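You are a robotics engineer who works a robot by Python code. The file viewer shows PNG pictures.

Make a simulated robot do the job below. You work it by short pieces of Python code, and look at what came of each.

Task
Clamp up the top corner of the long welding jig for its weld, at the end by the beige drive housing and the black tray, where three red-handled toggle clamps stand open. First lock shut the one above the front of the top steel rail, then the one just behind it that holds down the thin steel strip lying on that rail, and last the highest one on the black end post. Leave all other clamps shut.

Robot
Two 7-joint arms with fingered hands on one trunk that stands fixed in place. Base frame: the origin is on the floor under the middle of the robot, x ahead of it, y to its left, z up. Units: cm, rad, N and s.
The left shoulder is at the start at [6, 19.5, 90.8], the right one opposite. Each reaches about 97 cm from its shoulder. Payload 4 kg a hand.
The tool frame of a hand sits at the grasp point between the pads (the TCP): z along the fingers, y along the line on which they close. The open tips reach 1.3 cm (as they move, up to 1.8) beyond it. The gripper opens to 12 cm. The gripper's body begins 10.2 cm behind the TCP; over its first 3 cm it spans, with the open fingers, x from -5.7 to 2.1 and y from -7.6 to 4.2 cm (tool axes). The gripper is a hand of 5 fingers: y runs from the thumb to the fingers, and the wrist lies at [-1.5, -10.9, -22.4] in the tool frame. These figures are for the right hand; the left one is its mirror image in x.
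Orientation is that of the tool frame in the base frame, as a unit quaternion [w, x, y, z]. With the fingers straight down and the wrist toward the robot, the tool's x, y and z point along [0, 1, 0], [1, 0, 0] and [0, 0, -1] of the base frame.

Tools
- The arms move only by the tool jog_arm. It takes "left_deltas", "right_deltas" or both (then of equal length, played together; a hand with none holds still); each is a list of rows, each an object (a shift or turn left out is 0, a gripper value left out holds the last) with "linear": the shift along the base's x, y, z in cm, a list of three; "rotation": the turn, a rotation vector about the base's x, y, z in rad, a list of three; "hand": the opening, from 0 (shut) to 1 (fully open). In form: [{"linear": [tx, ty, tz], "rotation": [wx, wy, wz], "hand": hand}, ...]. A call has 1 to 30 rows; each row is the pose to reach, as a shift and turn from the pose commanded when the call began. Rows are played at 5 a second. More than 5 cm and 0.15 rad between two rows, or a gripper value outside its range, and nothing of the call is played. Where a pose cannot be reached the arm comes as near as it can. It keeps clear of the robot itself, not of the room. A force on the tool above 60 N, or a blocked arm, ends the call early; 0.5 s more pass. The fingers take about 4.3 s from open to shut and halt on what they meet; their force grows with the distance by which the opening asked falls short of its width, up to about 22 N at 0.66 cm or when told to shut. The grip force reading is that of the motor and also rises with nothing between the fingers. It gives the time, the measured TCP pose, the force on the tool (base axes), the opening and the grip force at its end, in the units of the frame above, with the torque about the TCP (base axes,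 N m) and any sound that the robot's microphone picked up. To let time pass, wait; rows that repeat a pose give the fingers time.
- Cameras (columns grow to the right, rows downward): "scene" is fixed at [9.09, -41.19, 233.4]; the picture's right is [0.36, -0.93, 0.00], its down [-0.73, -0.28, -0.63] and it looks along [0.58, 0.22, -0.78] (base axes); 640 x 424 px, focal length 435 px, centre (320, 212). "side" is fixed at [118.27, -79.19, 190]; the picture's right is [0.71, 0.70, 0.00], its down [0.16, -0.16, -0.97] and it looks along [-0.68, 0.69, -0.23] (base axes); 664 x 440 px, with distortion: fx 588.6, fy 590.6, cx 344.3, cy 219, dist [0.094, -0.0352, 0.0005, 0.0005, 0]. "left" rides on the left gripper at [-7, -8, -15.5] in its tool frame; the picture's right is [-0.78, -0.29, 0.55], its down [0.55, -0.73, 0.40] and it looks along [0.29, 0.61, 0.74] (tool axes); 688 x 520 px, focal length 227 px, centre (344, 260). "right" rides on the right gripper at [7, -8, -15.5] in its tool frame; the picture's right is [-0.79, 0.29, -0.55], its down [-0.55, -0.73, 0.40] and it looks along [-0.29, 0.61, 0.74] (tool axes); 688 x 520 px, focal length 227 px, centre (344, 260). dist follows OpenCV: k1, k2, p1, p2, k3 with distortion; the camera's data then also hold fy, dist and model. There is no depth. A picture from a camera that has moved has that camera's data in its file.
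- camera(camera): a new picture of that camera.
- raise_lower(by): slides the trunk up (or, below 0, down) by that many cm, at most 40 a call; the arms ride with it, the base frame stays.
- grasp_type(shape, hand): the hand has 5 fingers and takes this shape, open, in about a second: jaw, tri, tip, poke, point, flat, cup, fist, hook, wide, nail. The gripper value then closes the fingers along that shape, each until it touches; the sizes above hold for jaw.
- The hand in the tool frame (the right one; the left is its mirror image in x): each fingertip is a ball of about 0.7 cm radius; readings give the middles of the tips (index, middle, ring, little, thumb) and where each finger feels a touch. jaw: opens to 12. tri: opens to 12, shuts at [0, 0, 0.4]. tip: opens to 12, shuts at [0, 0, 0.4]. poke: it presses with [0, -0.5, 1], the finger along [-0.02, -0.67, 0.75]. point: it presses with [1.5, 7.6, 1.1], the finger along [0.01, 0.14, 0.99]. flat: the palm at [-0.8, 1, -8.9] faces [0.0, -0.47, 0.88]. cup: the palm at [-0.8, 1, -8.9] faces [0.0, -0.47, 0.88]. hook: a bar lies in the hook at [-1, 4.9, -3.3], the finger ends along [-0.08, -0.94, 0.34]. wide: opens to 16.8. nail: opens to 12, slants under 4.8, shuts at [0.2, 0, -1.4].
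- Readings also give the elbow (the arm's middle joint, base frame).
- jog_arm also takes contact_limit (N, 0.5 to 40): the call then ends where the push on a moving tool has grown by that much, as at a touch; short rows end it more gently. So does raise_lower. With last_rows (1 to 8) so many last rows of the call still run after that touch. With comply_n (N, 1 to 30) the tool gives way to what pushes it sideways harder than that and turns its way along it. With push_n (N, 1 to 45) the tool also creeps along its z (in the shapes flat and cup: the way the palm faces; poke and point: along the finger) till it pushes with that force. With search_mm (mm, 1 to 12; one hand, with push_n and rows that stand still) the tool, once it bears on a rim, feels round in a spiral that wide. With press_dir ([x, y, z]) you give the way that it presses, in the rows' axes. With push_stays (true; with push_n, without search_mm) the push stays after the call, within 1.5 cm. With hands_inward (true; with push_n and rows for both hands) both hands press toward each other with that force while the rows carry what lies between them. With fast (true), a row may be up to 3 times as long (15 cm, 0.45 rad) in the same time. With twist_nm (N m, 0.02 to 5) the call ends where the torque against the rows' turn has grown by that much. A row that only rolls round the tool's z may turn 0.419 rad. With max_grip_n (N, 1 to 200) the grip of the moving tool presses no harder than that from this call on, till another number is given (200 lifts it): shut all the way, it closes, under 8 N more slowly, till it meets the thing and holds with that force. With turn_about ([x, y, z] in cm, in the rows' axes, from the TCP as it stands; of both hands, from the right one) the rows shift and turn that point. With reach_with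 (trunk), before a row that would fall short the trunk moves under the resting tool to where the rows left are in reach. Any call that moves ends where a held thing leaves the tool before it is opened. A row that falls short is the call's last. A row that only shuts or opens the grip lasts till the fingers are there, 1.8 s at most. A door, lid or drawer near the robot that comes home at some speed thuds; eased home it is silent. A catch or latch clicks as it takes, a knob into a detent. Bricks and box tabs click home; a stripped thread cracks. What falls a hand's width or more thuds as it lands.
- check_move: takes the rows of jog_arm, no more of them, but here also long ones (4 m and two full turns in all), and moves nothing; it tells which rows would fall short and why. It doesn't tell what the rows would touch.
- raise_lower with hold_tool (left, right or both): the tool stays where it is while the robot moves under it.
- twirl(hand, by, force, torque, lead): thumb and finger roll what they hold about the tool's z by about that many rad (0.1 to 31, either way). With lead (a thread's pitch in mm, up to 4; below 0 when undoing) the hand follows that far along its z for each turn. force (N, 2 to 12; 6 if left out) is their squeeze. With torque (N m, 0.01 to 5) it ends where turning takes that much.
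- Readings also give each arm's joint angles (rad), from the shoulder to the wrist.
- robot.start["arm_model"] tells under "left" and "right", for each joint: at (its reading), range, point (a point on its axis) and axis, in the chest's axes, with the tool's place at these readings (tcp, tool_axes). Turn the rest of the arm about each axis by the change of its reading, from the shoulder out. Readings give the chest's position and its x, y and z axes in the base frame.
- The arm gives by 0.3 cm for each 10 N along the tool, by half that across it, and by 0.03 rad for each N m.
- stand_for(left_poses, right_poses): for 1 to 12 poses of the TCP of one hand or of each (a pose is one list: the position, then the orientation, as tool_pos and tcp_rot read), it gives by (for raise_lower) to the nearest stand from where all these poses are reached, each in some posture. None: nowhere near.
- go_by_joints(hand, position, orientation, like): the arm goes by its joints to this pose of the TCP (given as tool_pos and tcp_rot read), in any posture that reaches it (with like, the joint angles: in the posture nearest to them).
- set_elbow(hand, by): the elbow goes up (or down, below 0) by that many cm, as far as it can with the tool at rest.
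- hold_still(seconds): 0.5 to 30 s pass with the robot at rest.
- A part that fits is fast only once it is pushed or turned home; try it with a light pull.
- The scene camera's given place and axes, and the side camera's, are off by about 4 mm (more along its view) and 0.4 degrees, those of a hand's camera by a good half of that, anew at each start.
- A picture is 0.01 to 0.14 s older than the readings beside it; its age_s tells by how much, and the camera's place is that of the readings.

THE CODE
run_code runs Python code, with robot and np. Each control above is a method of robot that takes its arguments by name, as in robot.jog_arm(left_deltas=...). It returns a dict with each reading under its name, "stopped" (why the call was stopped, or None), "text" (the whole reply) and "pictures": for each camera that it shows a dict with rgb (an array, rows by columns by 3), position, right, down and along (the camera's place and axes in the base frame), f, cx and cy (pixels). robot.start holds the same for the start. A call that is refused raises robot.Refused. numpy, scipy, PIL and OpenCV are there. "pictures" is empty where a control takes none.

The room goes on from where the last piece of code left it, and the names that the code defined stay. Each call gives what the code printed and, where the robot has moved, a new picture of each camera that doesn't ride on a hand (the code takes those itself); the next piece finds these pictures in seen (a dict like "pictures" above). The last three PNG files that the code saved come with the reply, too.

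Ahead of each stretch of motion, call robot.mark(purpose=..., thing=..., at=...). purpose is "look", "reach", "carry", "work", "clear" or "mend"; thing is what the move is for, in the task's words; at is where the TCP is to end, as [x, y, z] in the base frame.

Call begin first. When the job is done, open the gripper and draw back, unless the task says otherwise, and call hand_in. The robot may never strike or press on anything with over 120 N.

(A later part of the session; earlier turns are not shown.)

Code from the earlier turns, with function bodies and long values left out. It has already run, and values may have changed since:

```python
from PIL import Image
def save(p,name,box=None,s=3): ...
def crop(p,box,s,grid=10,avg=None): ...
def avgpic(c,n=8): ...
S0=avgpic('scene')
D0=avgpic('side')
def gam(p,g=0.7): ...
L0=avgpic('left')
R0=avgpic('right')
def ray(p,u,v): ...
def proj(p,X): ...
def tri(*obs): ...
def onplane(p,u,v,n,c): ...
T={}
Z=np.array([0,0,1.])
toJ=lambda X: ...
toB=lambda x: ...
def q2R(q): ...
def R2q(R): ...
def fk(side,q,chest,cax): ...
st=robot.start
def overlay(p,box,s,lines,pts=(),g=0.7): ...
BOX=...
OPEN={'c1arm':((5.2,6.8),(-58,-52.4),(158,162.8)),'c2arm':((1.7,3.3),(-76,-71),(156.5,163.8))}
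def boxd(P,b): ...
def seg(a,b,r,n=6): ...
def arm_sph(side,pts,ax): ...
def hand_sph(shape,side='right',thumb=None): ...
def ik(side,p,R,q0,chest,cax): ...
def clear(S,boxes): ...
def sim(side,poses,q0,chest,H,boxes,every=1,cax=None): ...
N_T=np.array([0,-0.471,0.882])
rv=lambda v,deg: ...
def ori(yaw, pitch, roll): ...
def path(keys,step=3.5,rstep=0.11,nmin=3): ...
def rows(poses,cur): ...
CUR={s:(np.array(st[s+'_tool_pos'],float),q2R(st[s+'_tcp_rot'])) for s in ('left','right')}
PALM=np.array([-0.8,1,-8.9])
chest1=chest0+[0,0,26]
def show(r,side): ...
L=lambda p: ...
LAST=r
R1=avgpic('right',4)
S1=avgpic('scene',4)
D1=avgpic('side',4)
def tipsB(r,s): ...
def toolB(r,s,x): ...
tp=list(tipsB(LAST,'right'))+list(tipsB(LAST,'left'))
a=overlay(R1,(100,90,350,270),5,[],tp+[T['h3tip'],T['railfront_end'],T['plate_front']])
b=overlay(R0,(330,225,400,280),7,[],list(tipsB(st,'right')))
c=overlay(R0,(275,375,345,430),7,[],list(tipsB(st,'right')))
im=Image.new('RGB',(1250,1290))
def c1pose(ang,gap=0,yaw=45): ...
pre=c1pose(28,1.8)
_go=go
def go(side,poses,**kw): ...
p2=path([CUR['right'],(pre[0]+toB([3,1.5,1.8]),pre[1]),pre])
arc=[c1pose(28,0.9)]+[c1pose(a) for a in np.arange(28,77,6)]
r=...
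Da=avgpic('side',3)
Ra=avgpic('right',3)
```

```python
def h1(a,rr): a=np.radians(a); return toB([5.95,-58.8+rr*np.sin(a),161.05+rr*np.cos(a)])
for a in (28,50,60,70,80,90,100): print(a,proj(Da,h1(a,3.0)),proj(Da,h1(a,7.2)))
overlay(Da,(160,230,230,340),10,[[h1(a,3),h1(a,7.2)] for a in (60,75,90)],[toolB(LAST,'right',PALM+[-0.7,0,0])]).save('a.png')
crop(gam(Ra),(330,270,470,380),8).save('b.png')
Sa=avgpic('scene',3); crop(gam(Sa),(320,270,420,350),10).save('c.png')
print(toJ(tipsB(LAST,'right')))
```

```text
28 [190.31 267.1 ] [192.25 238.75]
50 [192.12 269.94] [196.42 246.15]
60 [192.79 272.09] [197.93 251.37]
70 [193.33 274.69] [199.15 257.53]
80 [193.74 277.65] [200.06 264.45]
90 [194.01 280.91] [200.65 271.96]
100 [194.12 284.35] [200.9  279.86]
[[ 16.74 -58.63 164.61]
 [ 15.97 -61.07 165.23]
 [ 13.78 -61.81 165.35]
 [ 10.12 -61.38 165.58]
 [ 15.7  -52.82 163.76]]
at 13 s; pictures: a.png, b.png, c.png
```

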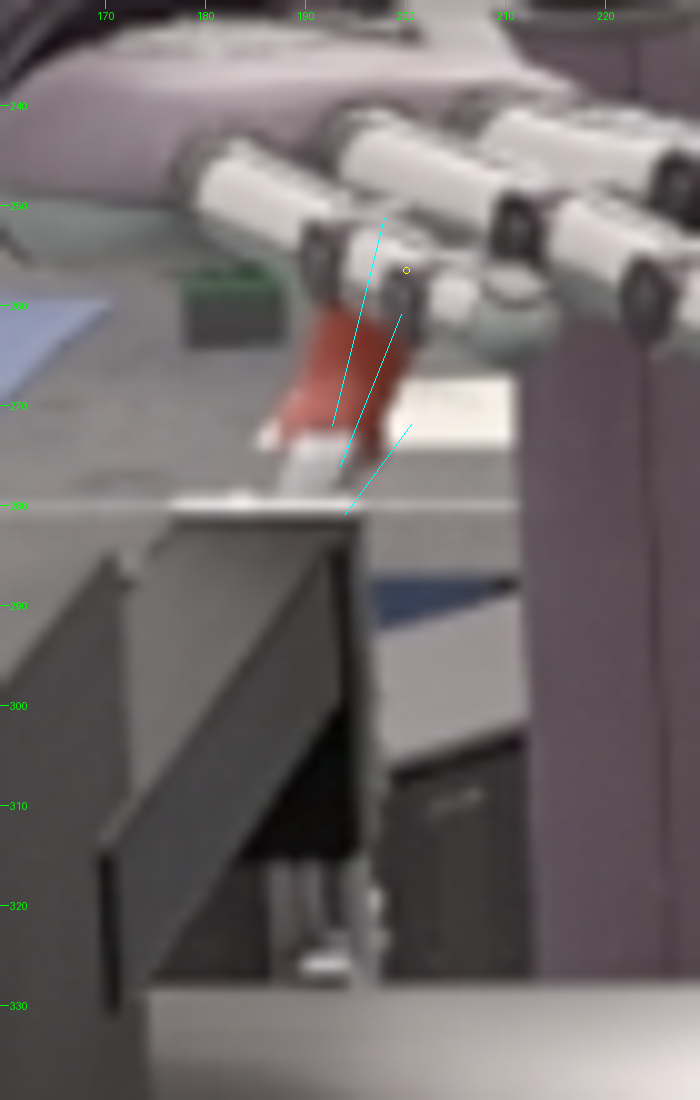

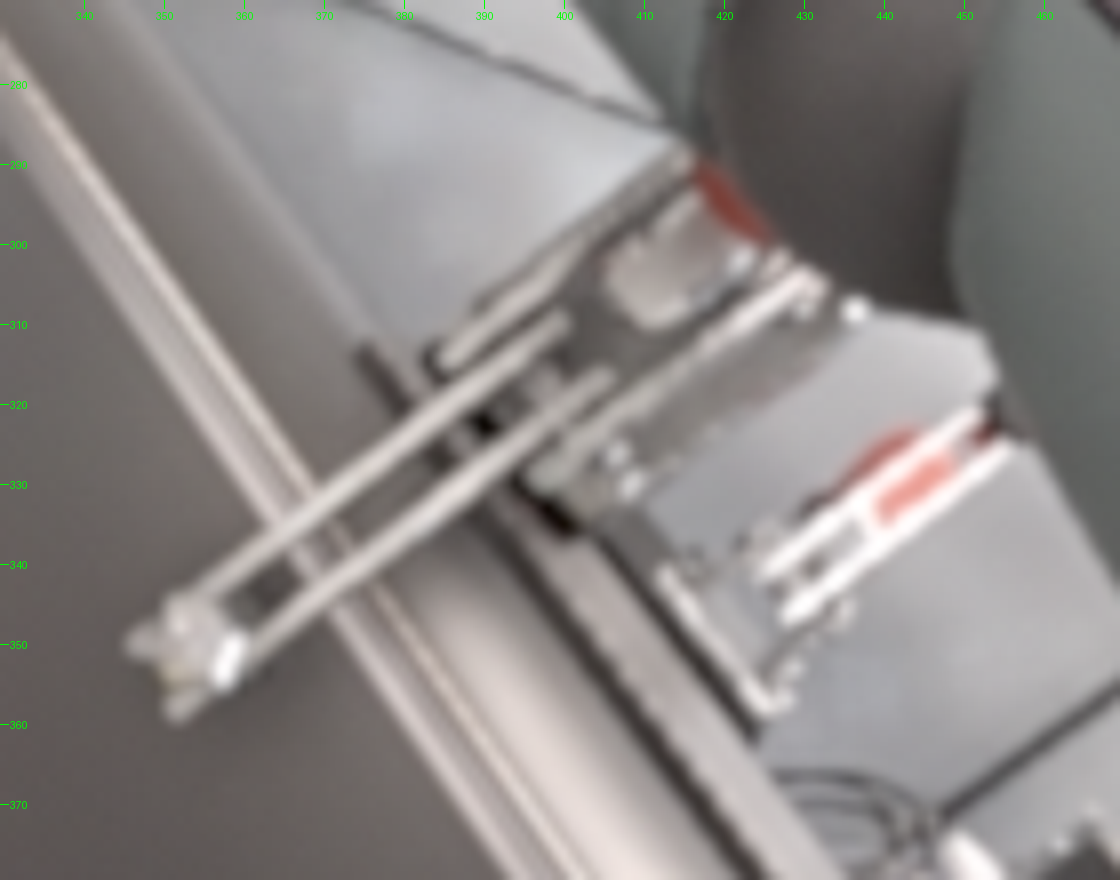

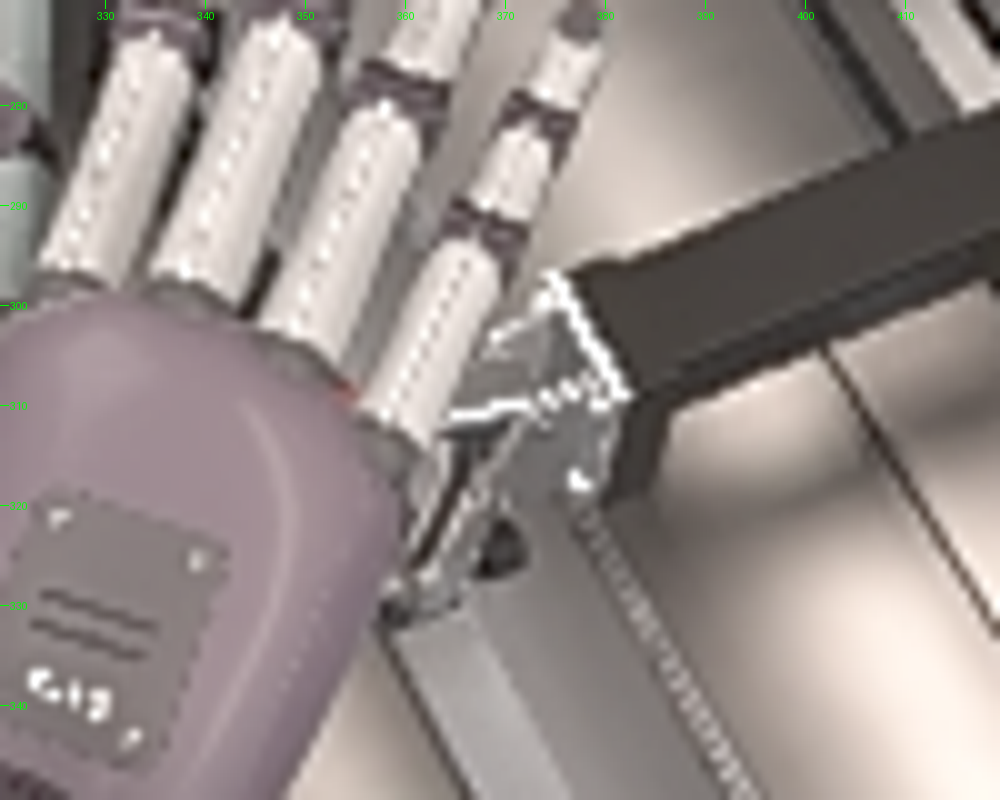

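```python
r=go('right',[c1pose(a) for a in np.arange(78,97,2)],contact_limit=15)
def which(fn,side,rng): return min(rng,key=lambda a:np.linalg.norm(fn(a)[0]-np.array(LAST[side+'_tool_pos'])))
print('ang',which(c1pose,'right',np.arange(70,110,0.5)))
print('\n'.join(l for l in r['text'].split('\n') if not l.startswith('left')))
Da=avgpic('side',3); Ra=avgpic('right',3); Sa=avgpic('scene',3)
overlay(Da,(160,230,230,340),10,[[h1(a,3),h1(a,7.2)] for a in (75,90)],[toolB(LAST,'right',PALM+[-0.7,0,0])]).save('a.png')
crop(gam(Ra),(330,260,490,390),7).save('b.png')
crop(gam(Sa),(320,270,420,350),10).save('c.png')
```

```text
t 15.1 stopped None | tcpJ [  9.3  -55.07 154.09] FJ [-0.    0.99 10.4 ] TJ [0.28 0.32 0.01] elbowJ [-29.94 -16.95 145.59]
ang 91.5
clock: 15.1
right_tool_pos: [45.46, -32.45, 154.09]
right_tcp_rot: [0.322, 0.638, 0.679, 0.17]
right_ft_force: [-0.7, 0.7, 10.4]
right_torque: [-0.03, 0.42, 0.01]
right_opening: 11.42
right_finger_force: 0.0
right_shape: flat
right_fingertips: [[1.16, 11.69, -2.53], [-1.17, 12.8, -1.99], [-3.24, 11.87, -2.42], [-5.56, 9.5, -4.05], [4.58, 7.65, -5.27]]
right_joint angles: [-0.222, -0.559, 0.14, 1.904, -0.853, 0.623, 0.333]
right_elbow: [-9.24, -33.14, 145.59]
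right joints allow a turn about the tool's z of: [2.793, -2.094]
trunk travel left (down, up): [-59.0, 0.0]
chest position: [0.06, 0.04, 116.79]
chest axes: [[1.0, 0.0, -0.0001], [0.0, 1.0, -0.0001], [0.0001, 0.0001, 1.0]]
at 15 s; pictures: scene, side, a.png, b.png, c.png
```

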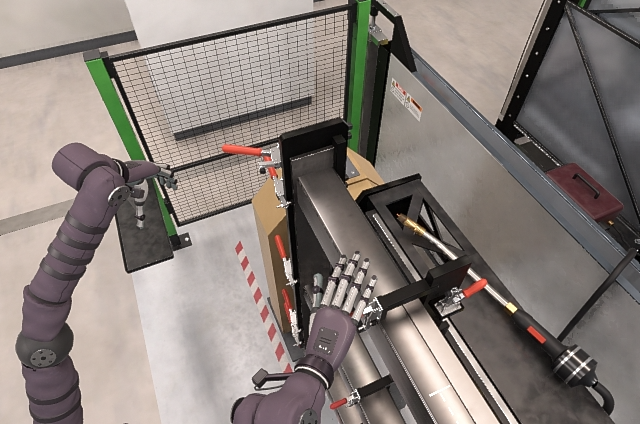

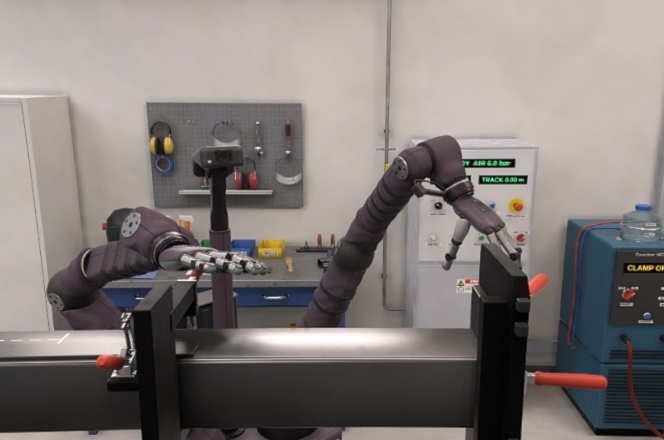

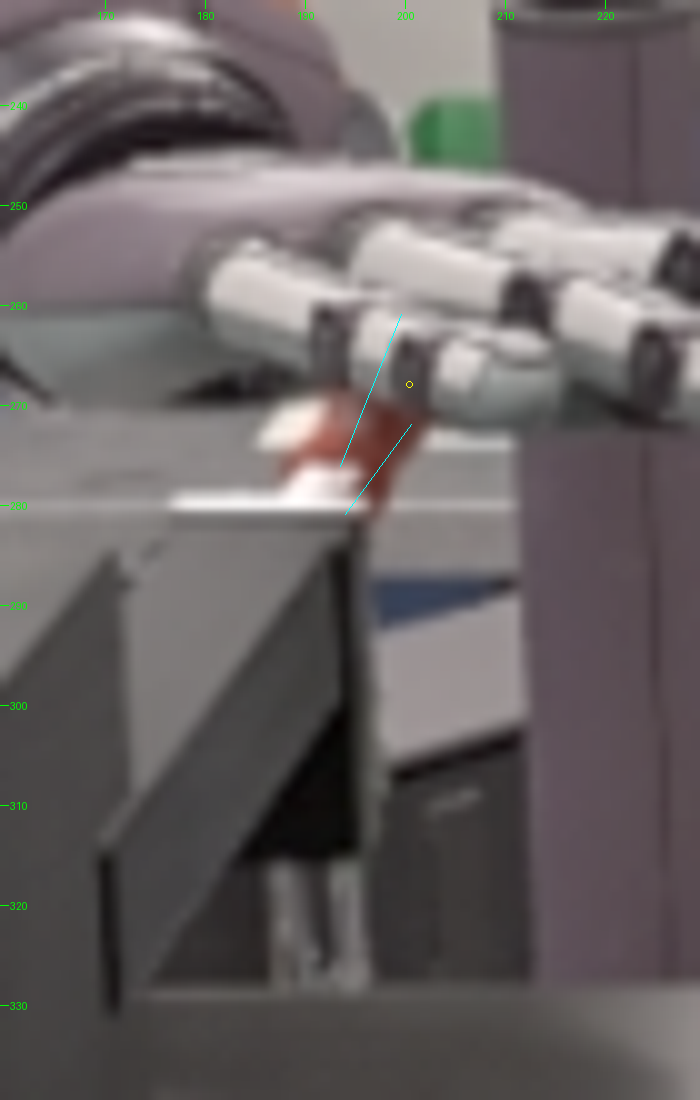

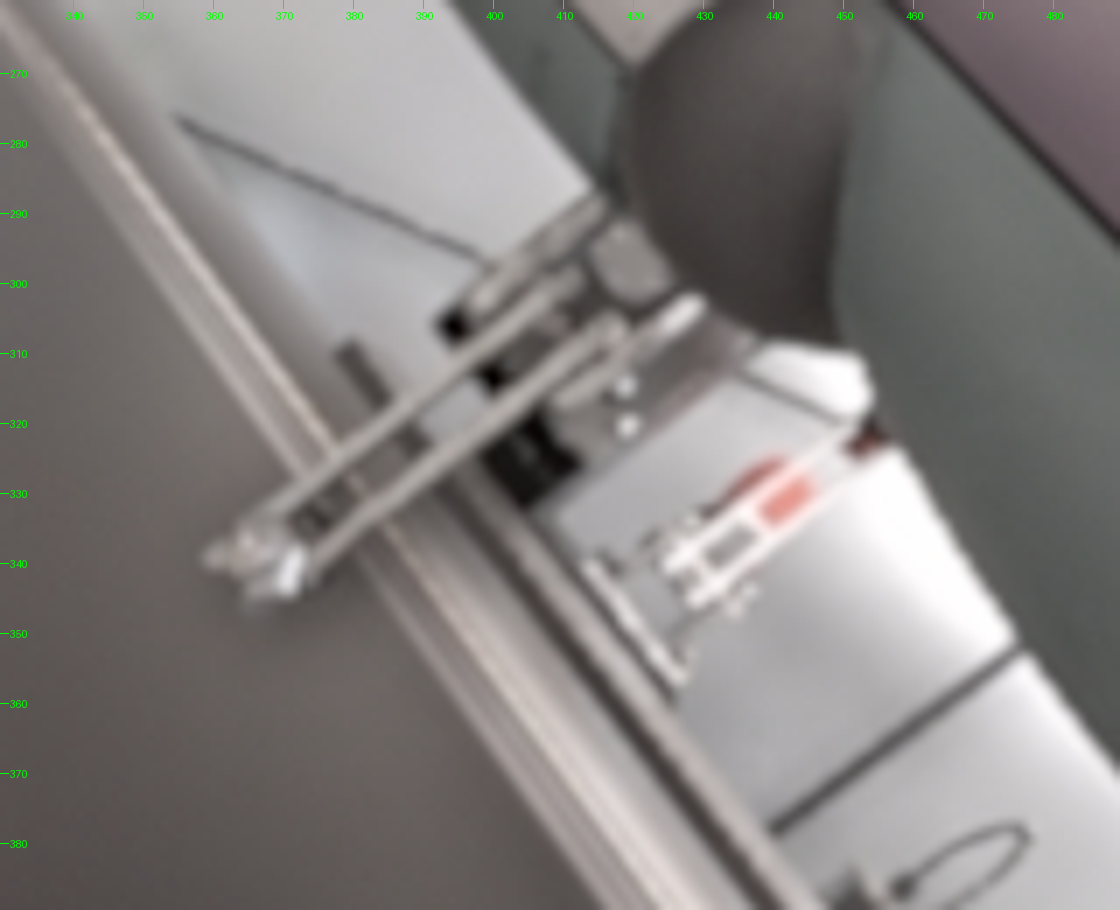

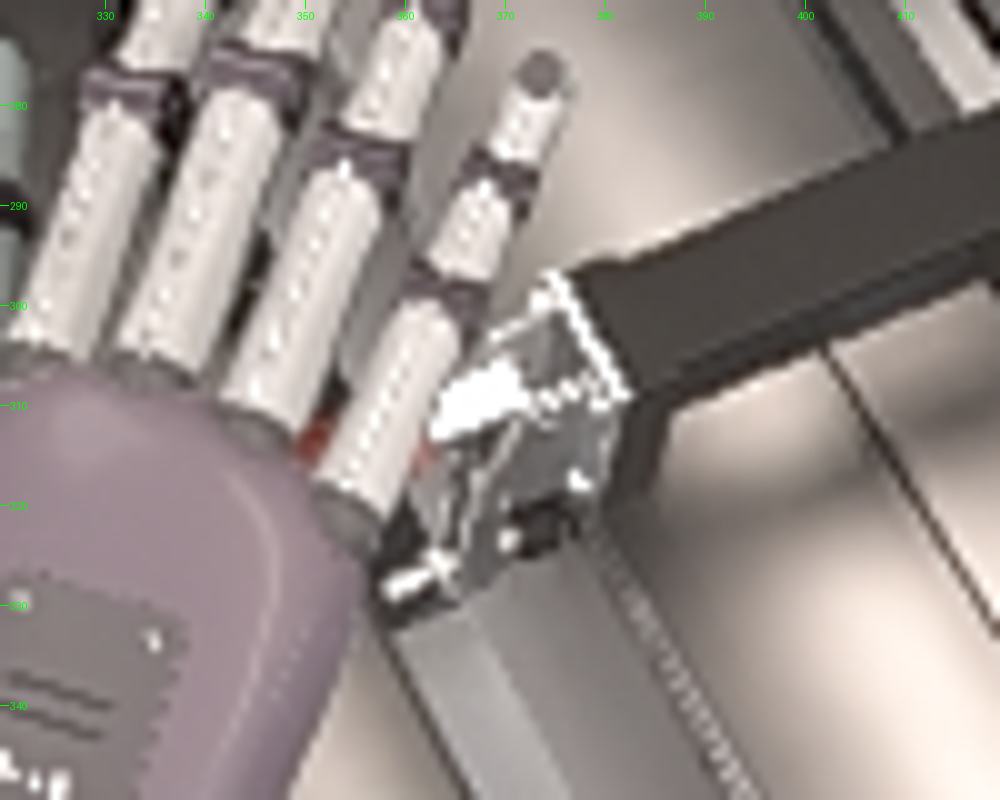

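```python
p0,R0_=CUR['right']
r=go('right',[(p0-Z*d,R0_) for d in np.arange(0.2,1.21,0.2)],contact_limit=22)
print('ang',which(c1pose,'right',np.arange(70,110,0.5)))
print('\n'.join(l for l in r['text'].split('\n') if not l.startswith('left')))
Da=avgpic('side',3); Ra=avgpic('right',3); Sa=avgpic('scene',3)
overlay(Da,(160,230,230,340),10,[[h1(a,3),h1(a,7.2)] for a in (90,)],[toolB(LAST,'right',PALM+[-0.7,0,0])]).save('a.png')
crop(gam(Ra),(330,260,490,390),7).save('b.png')
crop(gam(Sa),(320,270,420,350),10).save('c.png')
```

```text
t 16.7 stopped None | tcpJ [  9.05 -54.75 153.57] FJ [-4.75  6.14 21.2 ] TJ [ 0.14  0.27 -0.07] elbowJ [-30.25 -16.6  145.23]
ang 95.5
clock: 16.7
right_tool_pos: [45.06, -32.39, 153.57]
right_tcp_rot: [0.326, 0.637, 0.677, 0.172]
right_ft_force: [-7.7, 1.0, 21.2]
right_torque: [-0.09, 0.29, -0.07]
right_opening: 11.42
right_finger_force: 0.1
right_shape: flat
right_fingertips: [[1.16, 11.69, -2.53], [-1.17, 12.8, -1.99], [-3.24, 11.87, -2.42], [-5.56, 9.5, -4.05], [4.58, 7.65, -5.27]]
right_joint angles: [-0.237, -0.578, 0.127, 1.941, -0.881, 0.607, 0.358]
right_elbow: [-9.71, -33.11, 145.23]
right joints allow a turn about the tool's z of: [2.967, -2.094]
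trunk travel left (down, up): [-59.0, 0.0]
chest position: [-0.15, 0.06, 116.78]
chest axes: [[1.0, -0.0001, 0.0011], [0.0001, 1.0, -0.0004], [-0.0011, 0.0004, 1.0]]
at 17 s; pictures: scene, side, a.png, b.png, c.png
```

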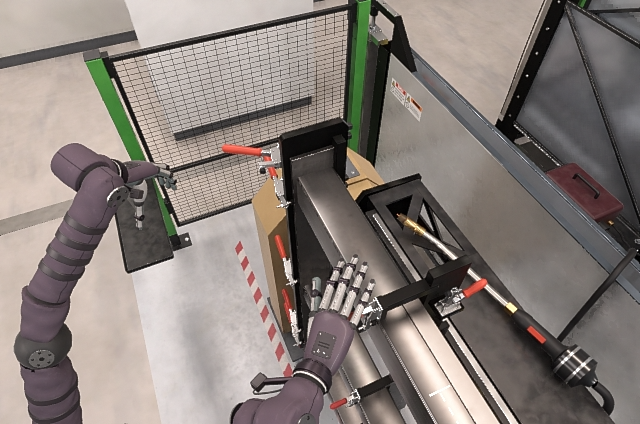

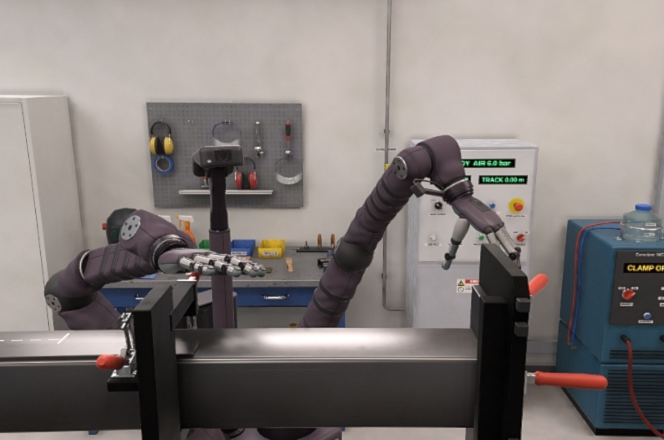

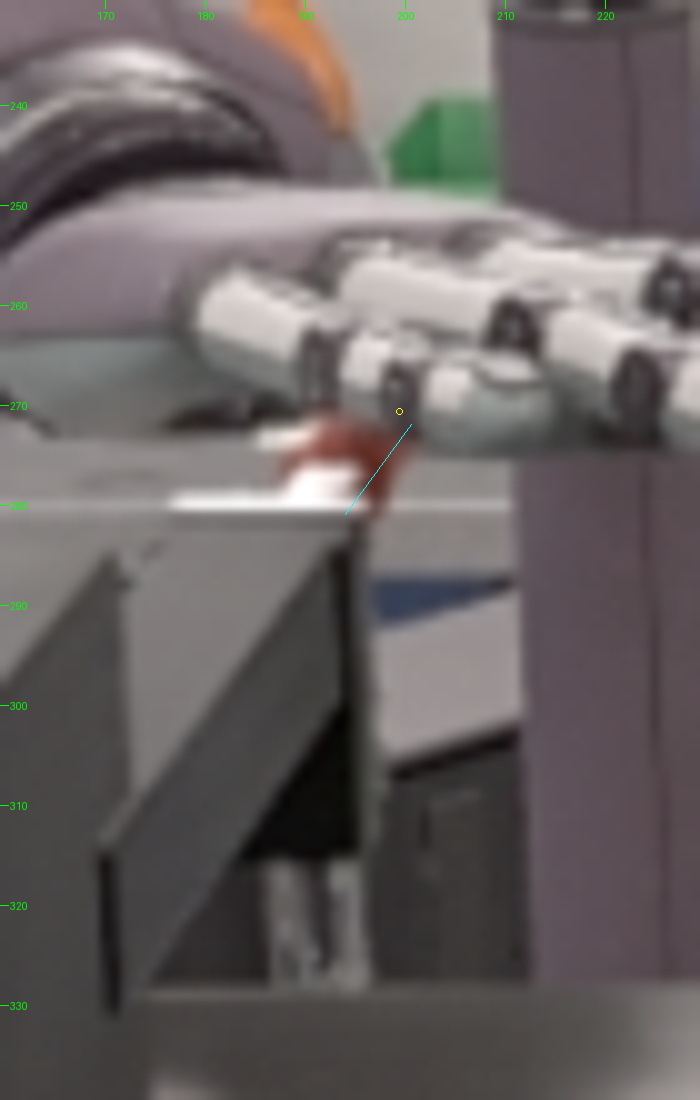

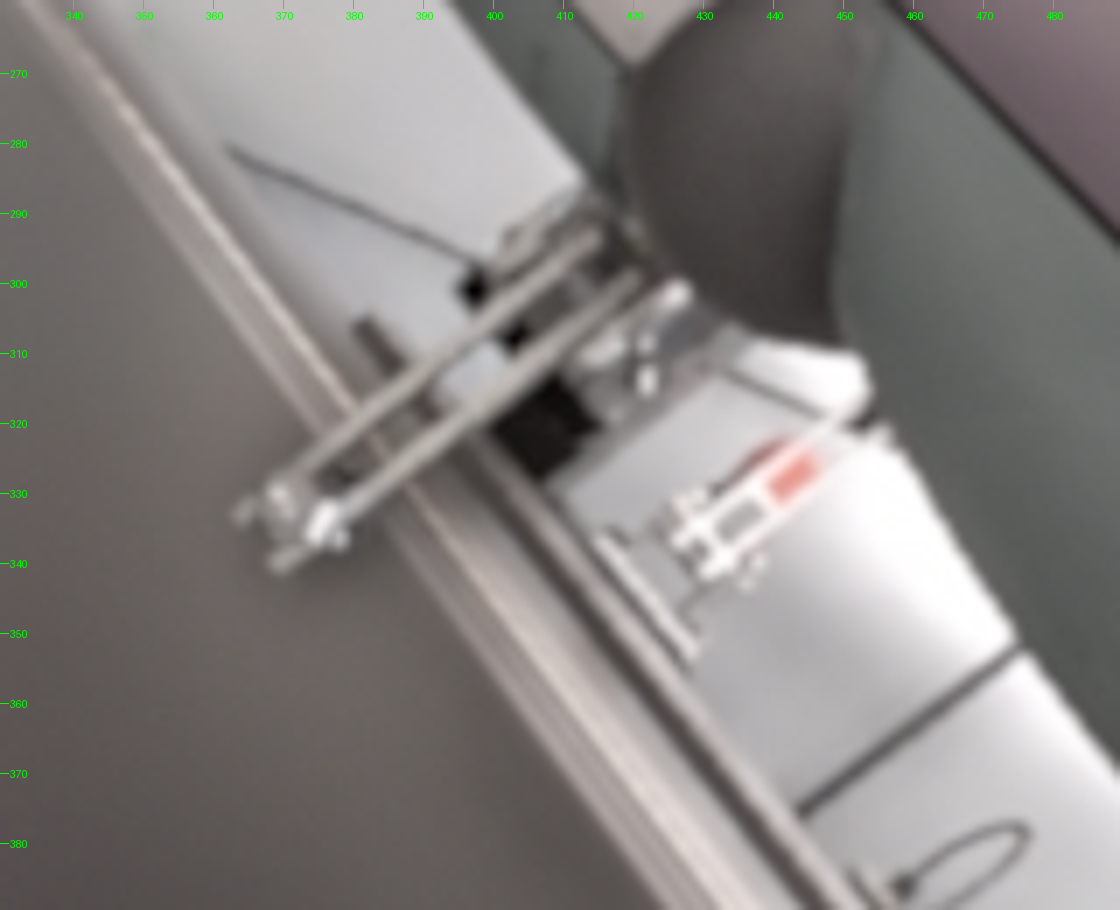

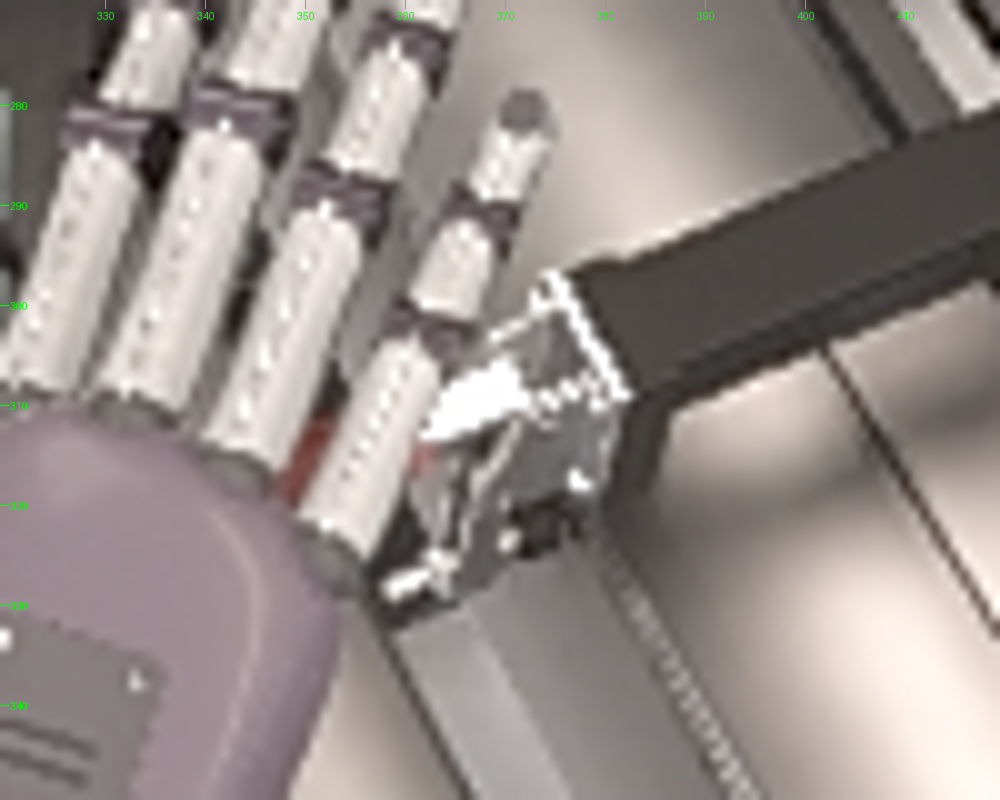

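```python
def sil(p,a,b,rad):
    d=(b-a)/np.linalg.norm(b-a); v=(a+b)/2-p['position']; n=np.cross(d,v); n/=np.linalg.norm(n)
    return [a+n*rad,b+n*rad,b+d*rad,b-n*rad,a-n*rad,a+n*rad]
Sa=avgpic('scene',8); Da=avgpic('side',8); S21,D21=Sa,Da
im=Image.new('RGB',(1500,1400))
for i,(p,pd,a) in enumerate([(S0,D0,28),(Sa,Da,82),(Sa,Da,90)]):
    im.paste(overlay(p,(335,290,385,335),10,[sil(p,h1(a,3),h1(a,7.2),0.8)]),(i*500,0))
    im.paste(overlay(pd,(175,245,210,295),14,[sil(pd,h1(a,3),h1(a,7.2),0.8)]),(i*500,450))
im.save('a.png')
Sn=Sa
def hl(a,rr,u=6.2): a=np.radians(a); return toB([u,-59.0+rr*np.sin(a),161.05-(162.6-107.93)+rr*np.cos(a)])
im=Image.new('RGB',(1500,700))
im.paste(overlay(S0,(322,380,372,420),14,[sil(S0,hl(90,3),hl(90,7.2),0.8)]),(0,0))
im.paste(overlay(R0,(295,460,375,520),10,[sil(R0,hl(90,3),hl(90,7.2),0.8)]),(700,0)); im.save('b.png')
crop(gam(Da),(590,230,664,330),6).save('c.png')
```

```text
at 17 s; pictures: a.png, b.png, c.png
```

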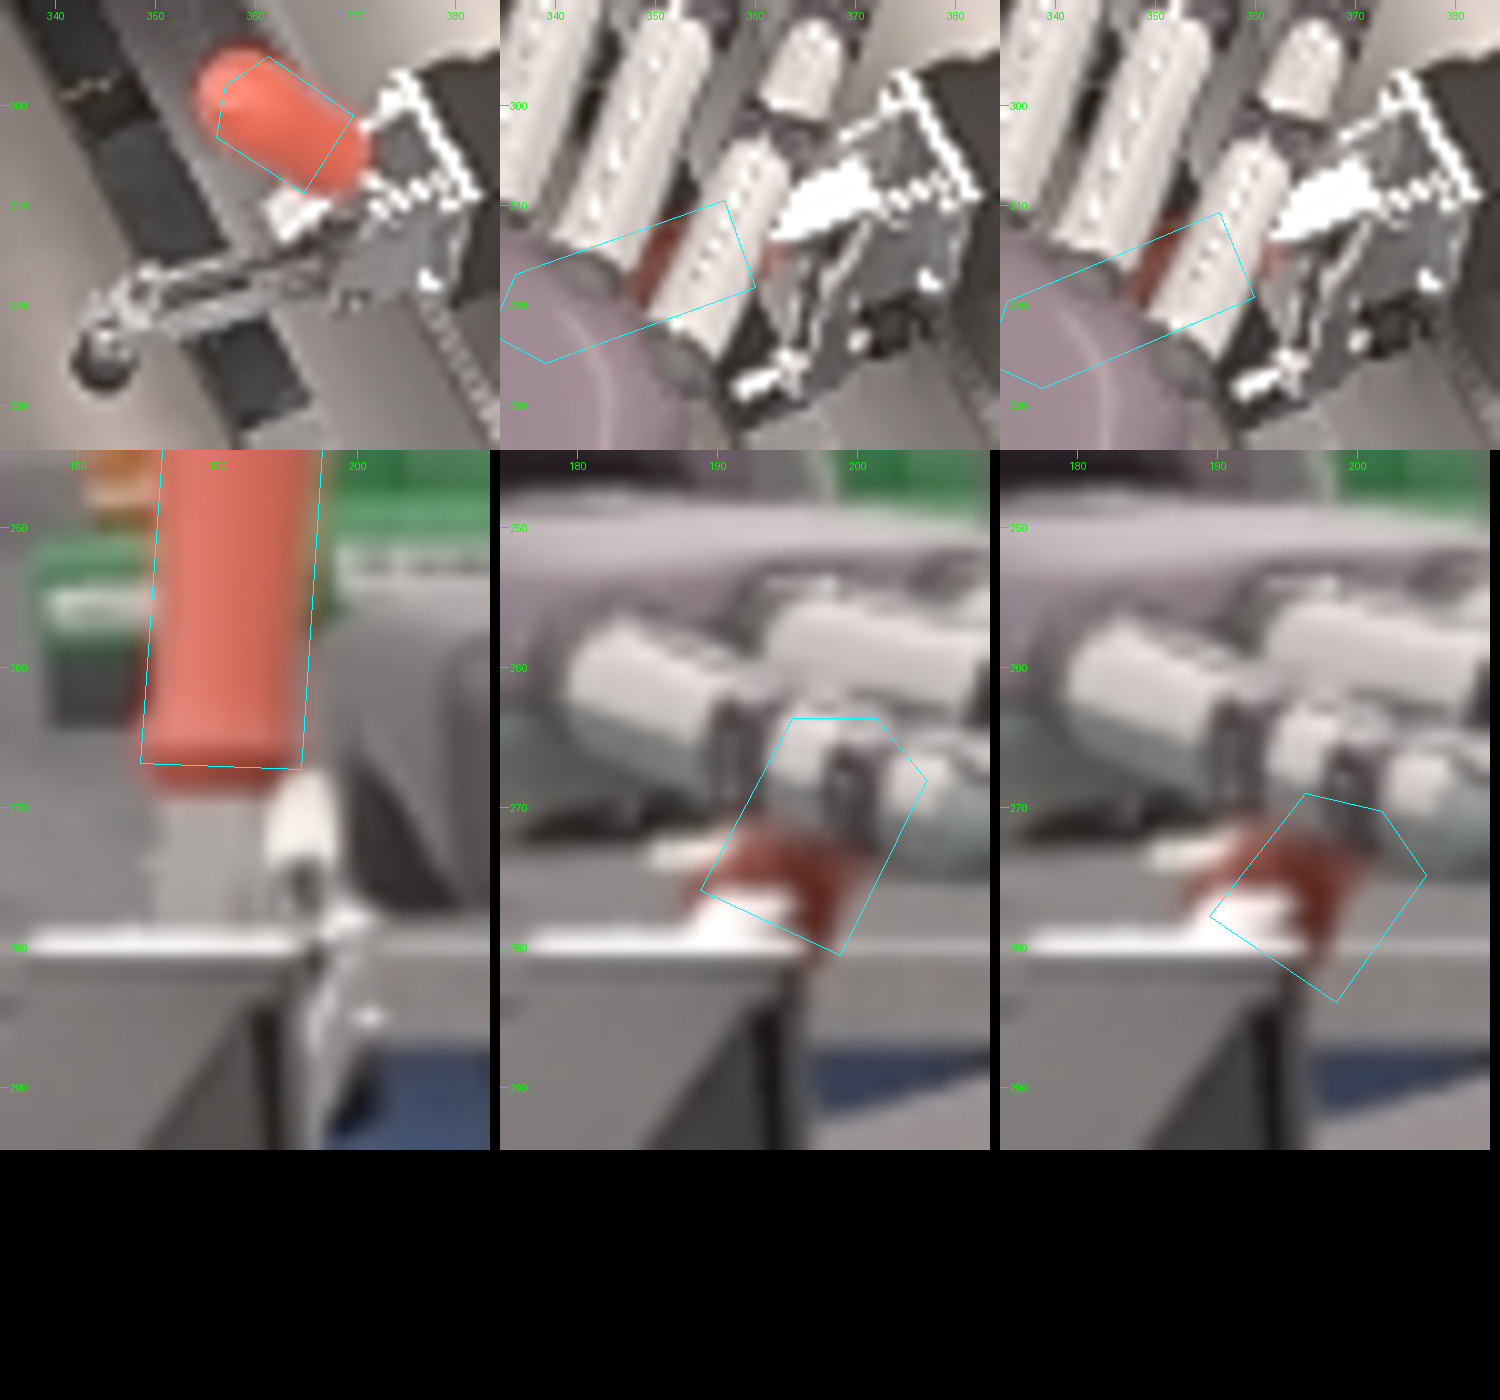

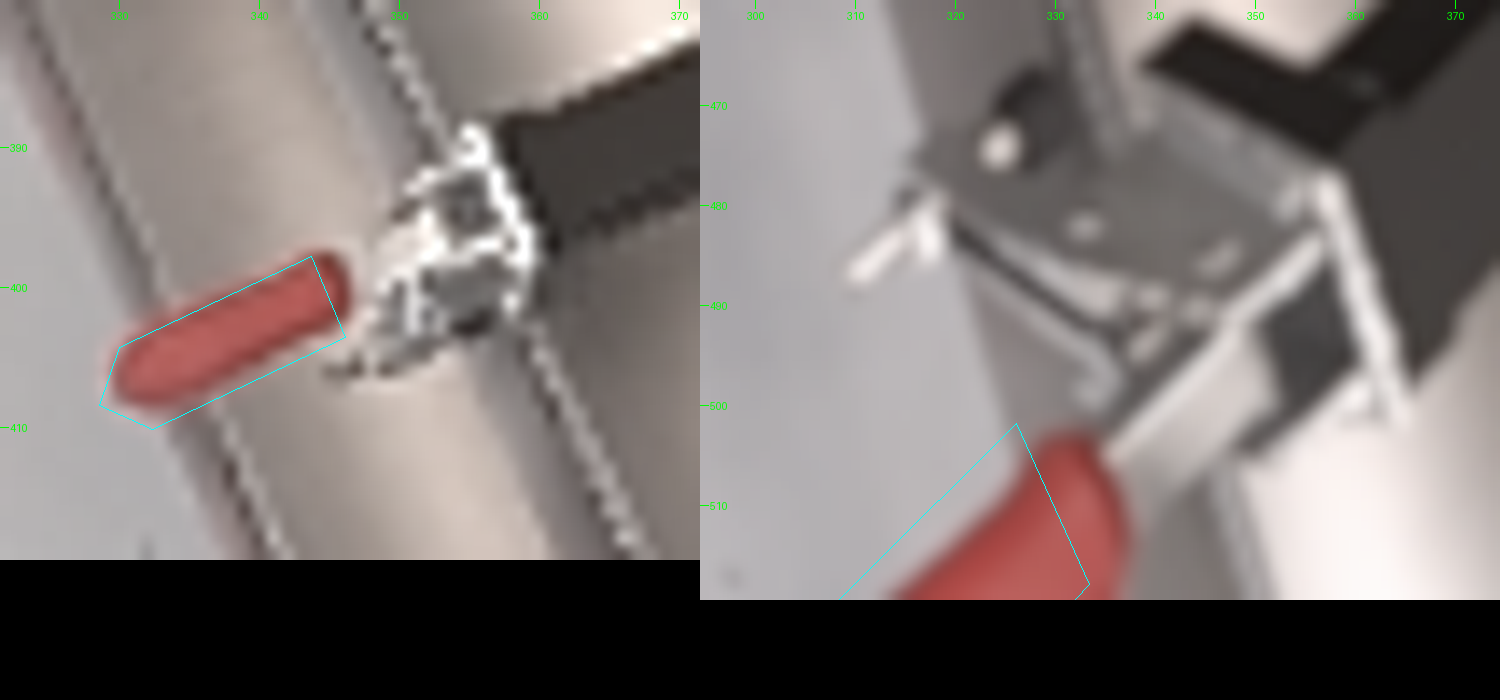

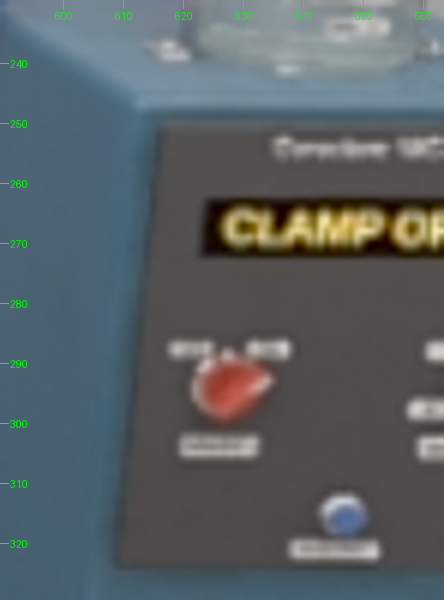

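```python
p0,R0_=CUR['right']
dv=np.array([0.2,0,-1.])
r=go('right',[(p0+dv*d,R0_) for d in np.arange(0.2,1.21,0.2)],contact_limit=17)
print('\n'.join(l for l in r['text'].split('\n') if not l.startswith('left')))
Sa=avgpic('scene',8); Da=avgpic('side',8)
im=Image.new('RGB',(1000,1150))
for i,(p,pd,a) in enumerate([(S21,D21,90),(Sa,Da,90)]):
    im.paste(overlay(p,(335,290,385,335),10,[sil(p,h1(a,3),h1(a,7.2),0.8)]),(i*500,0))
    im.paste(overlay(pd,(175,245,210,295),14,[sil(pd,h1(a,3),h1(a,7.2),0.8)]),(i*500,450))
im.save('a.png')
```

```text
t 18.6 stopped None | tcpJ [  8.96 -54.65 153.1 ] FJ [-6.52  6.78 31.  ] TJ [0.29 0.47 0.02] elbowJ [-30.81 -16.34 145.29]
   right_touch: [-, -, [-2.82, 3.09, -8.73], -, -]
   heard: click
clock: 18.6
right_tool_pos: [44.92, -32.39, 153.1]
right_tcp_rot: [0.327, 0.636, 0.677, 0.171]
right_ft_force: [-9.4, 0.2, 31.0]
right_torque: [-0.13, 0.54, 0.02]
right_opening: 11.42
right_finger_force: 0.2
right_shape: flat
right_fingertips: [[1.16, 11.69, -2.53], [-1.17, 12.8, -1.99], [-3.29, 11.9, -2.58], [-5.56, 9.5, -4.05], [4.58, 7.65, -5.27]]
right_touch: [-, -, [-2.82, 3.09, -8.73], -, -]
right_joint angles: [-0.229, -0.586, 0.126, 1.963, -0.887, 0.588, 0.363]
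right_elbow: [-10.29, -33.32, 145.29]
right joints allow a turn about the tool's z of: [2.967, -2.269]
trunk travel left (down, up): [-59.0, 0.0]
chest position: [-0.26, 0.08, 116.93]
chest axes: [[1.0, -0.0001, 0.0018], [0.0001, 1.0, -0.0006], [-0.0018, 0.0006, 1.0]]
heard: click
at 19 s; pictures: scene, side, a.png
```

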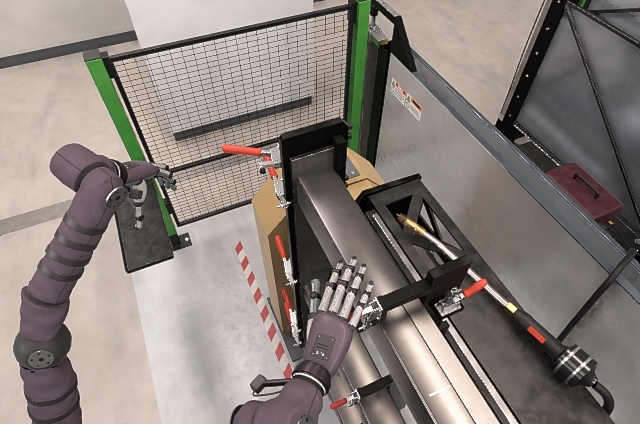

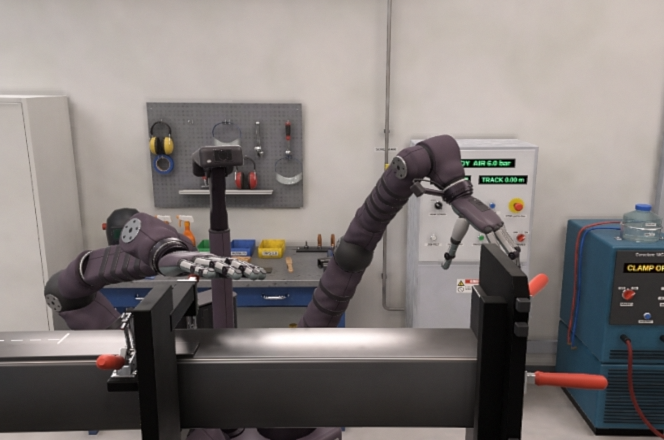

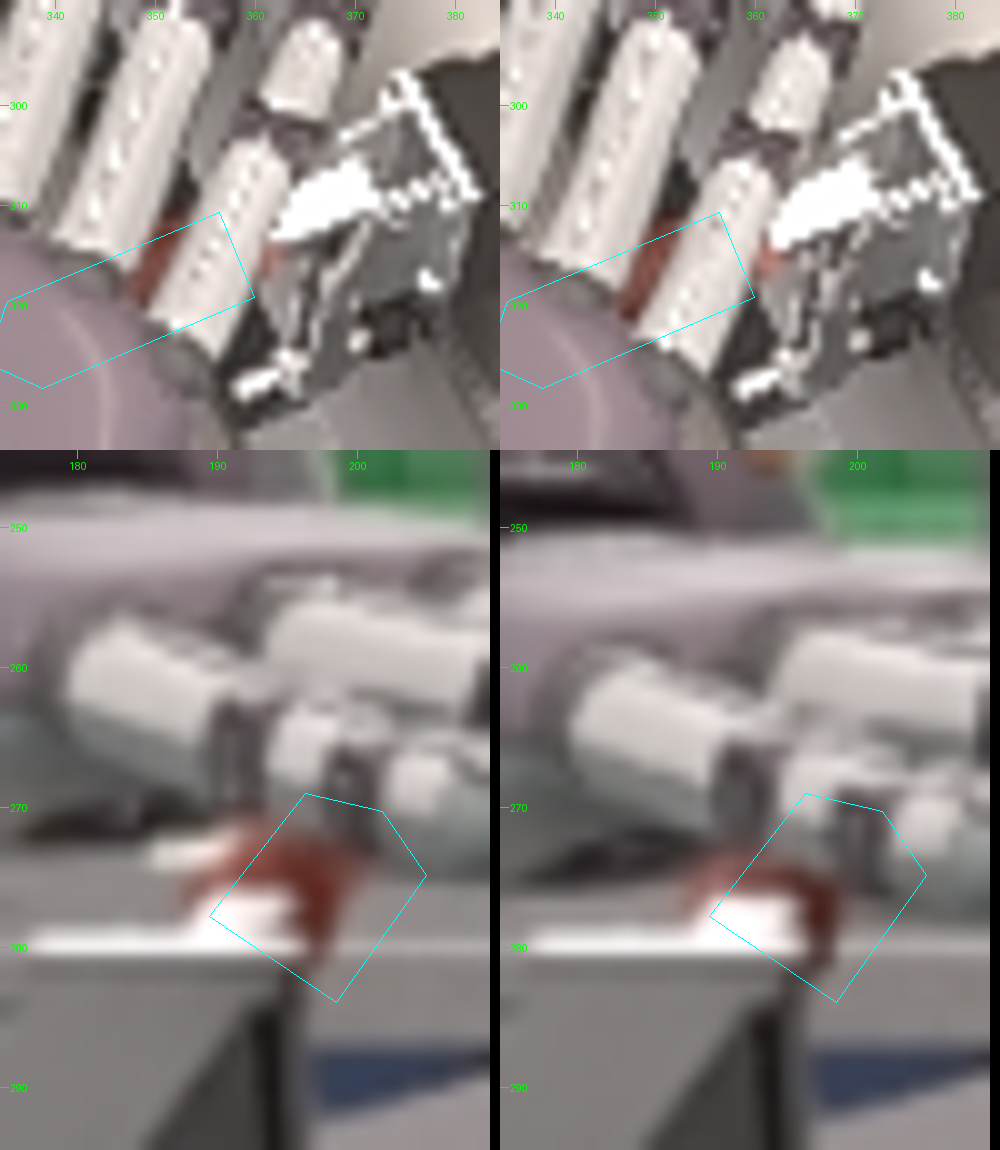

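```python
S31,D31=Sa,Da
p0,R0_=CUR['right']
r=go('right',[(p0+np.array([0.1,0,-1.])*d,R0_) for d in (0.25,0.5,0.7)],contact_limit=10)
print('\n'.join(l for l in r['text'].split('\n') if not l.startswith('left')))
Sa=avgpic('scene',8); Da=avgpic('side',8)
im=Image.new('RGB',(1500,1150))
for i,(p,pd,a) in enumerate([(S21,D21,90),(S31,D31,90),(Sa,Da,90)]):
    im.paste(overlay(p,(335,290,385,335),10,[]),(i*500,0))
    im.paste(overlay(pd,(175,245,210,295),14,[]),(i*500,450))
    print(pd['rgb'][272:281,191:194,1].mean(1).round(0))
im.save('a.png')
```

```text
Traceback (most recent call last):
  File "code19", line 4, in <module>
    r=go('right',[(p0+np.array([0.1,0,-1.])*d,R0_) for d in (0.25,0.5,0.7)],contact_limit=10)
  File "code13", line 6, in go
    assert np.linalg.norm(CUR[side][0]-LAST[side+'_tool_pos'])<2,'stored pose is stale'
           ^^^^^^^^^^^^^^^^^^^^^^^^^^^^^^^^^^^^^^^^^^^^^^^^^^^^^
AssertionError: stored pose is stale
at 19 s; pictures: none, as the robot has not moved
```

```python
def go(side,poses,**kw):
    assert np.linalg.norm(CUR[side][0]-LAST[side+'_tool_pos'])<5,'stored pose is stale'
    return _go(side,poses,**kw)
p0,R0_=CUR['right']
r=go('right',[(p0+np.array([0.1,0,-1.])*d,R0_) for d in (0.25,0.5,0.7)],contact_limit=10)
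print('\n'.join(l for l in r['text'].split('\n') if not l.startswith('left')))
Sa=avgpic('scene',8); Da=avgpic('side',8)
im=Image.new('RGB',(1500,1150))
for i,(p,pd,a) in enumerate([(S21,D21,90),(S31,D31,90),(Sa,Da,90)]):
    im.paste(overlay(p,(335,290,385,335),10,[]),(i*500,0))
    im.paste(overlay(pd,(175,245,210,295),14,[]),(i*500,450))
    print(pd['rgb'][272:281,191:194,1].mean(1).round(0))
im.save('a.png')
```

```text
t 19.8 stopped stopped in row 3 (right hand): the force on the tool changed by as much as was asked; the commanded pose now lies on the row's line, as far along as the tool got | tcpJ [  9.03 -54.45 153.26] FJ [-2.55  4.52  3.8 ] TJ [-0.3  -0.12 -0.09] elbowJ [-30.65 -16.59 145.1 ]
clock: 19.8
right_tool_pos: [44.83, -32.19, 153.26]
right_tcp_rot: [0.329, 0.635, 0.678, 0.171]
right_ft_force: [-5.0, 1.4, 3.8]
right_torque: [-0.13, -0.3, -0.09]
right_opening: 11.42
right_finger_force: 0.0
right_shape: flat
right_fingertips: [[1.16, 11.69, -2.53], [-1.17, 12.8, -1.99], [-3.26, 11.7, -2.23], [-5.58, 9.33, -3.84], [4.58, 7.65, -5.27]]
right_joint angles: [-0.232, -0.59, 0.129, 1.957, -0.88, 0.597, 0.354]
right_elbow: [-10.0, -33.39, 145.1]
right joints allow a turn about the tool's z of: [2.967, -2.094]
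trunk travel left (down, up): [-59.0, 0.0]
chest position: [-0.03, -0.05, 116.75]
chest axes: [[1.0, 0.0002, 0.0001], [-0.0002, 1.0, 0.0], [-0.0001, 0.0, 1.0]]
stopped in row 3 (right hand): the force on the tool changed by as much as was asked; the commanded pose now lies on the row's line, as far along as the tool got
[ 97.  87.  59.  55. 127. 228. 229. 225. 227.]
[ 46.  47.  57.  52.  89. 219. 254. 253. 239.]
[ 41.  37.  43.  55.  90. 218. 254. 254. 240.]
at 20 s; pictures: scene, side, a.png
```

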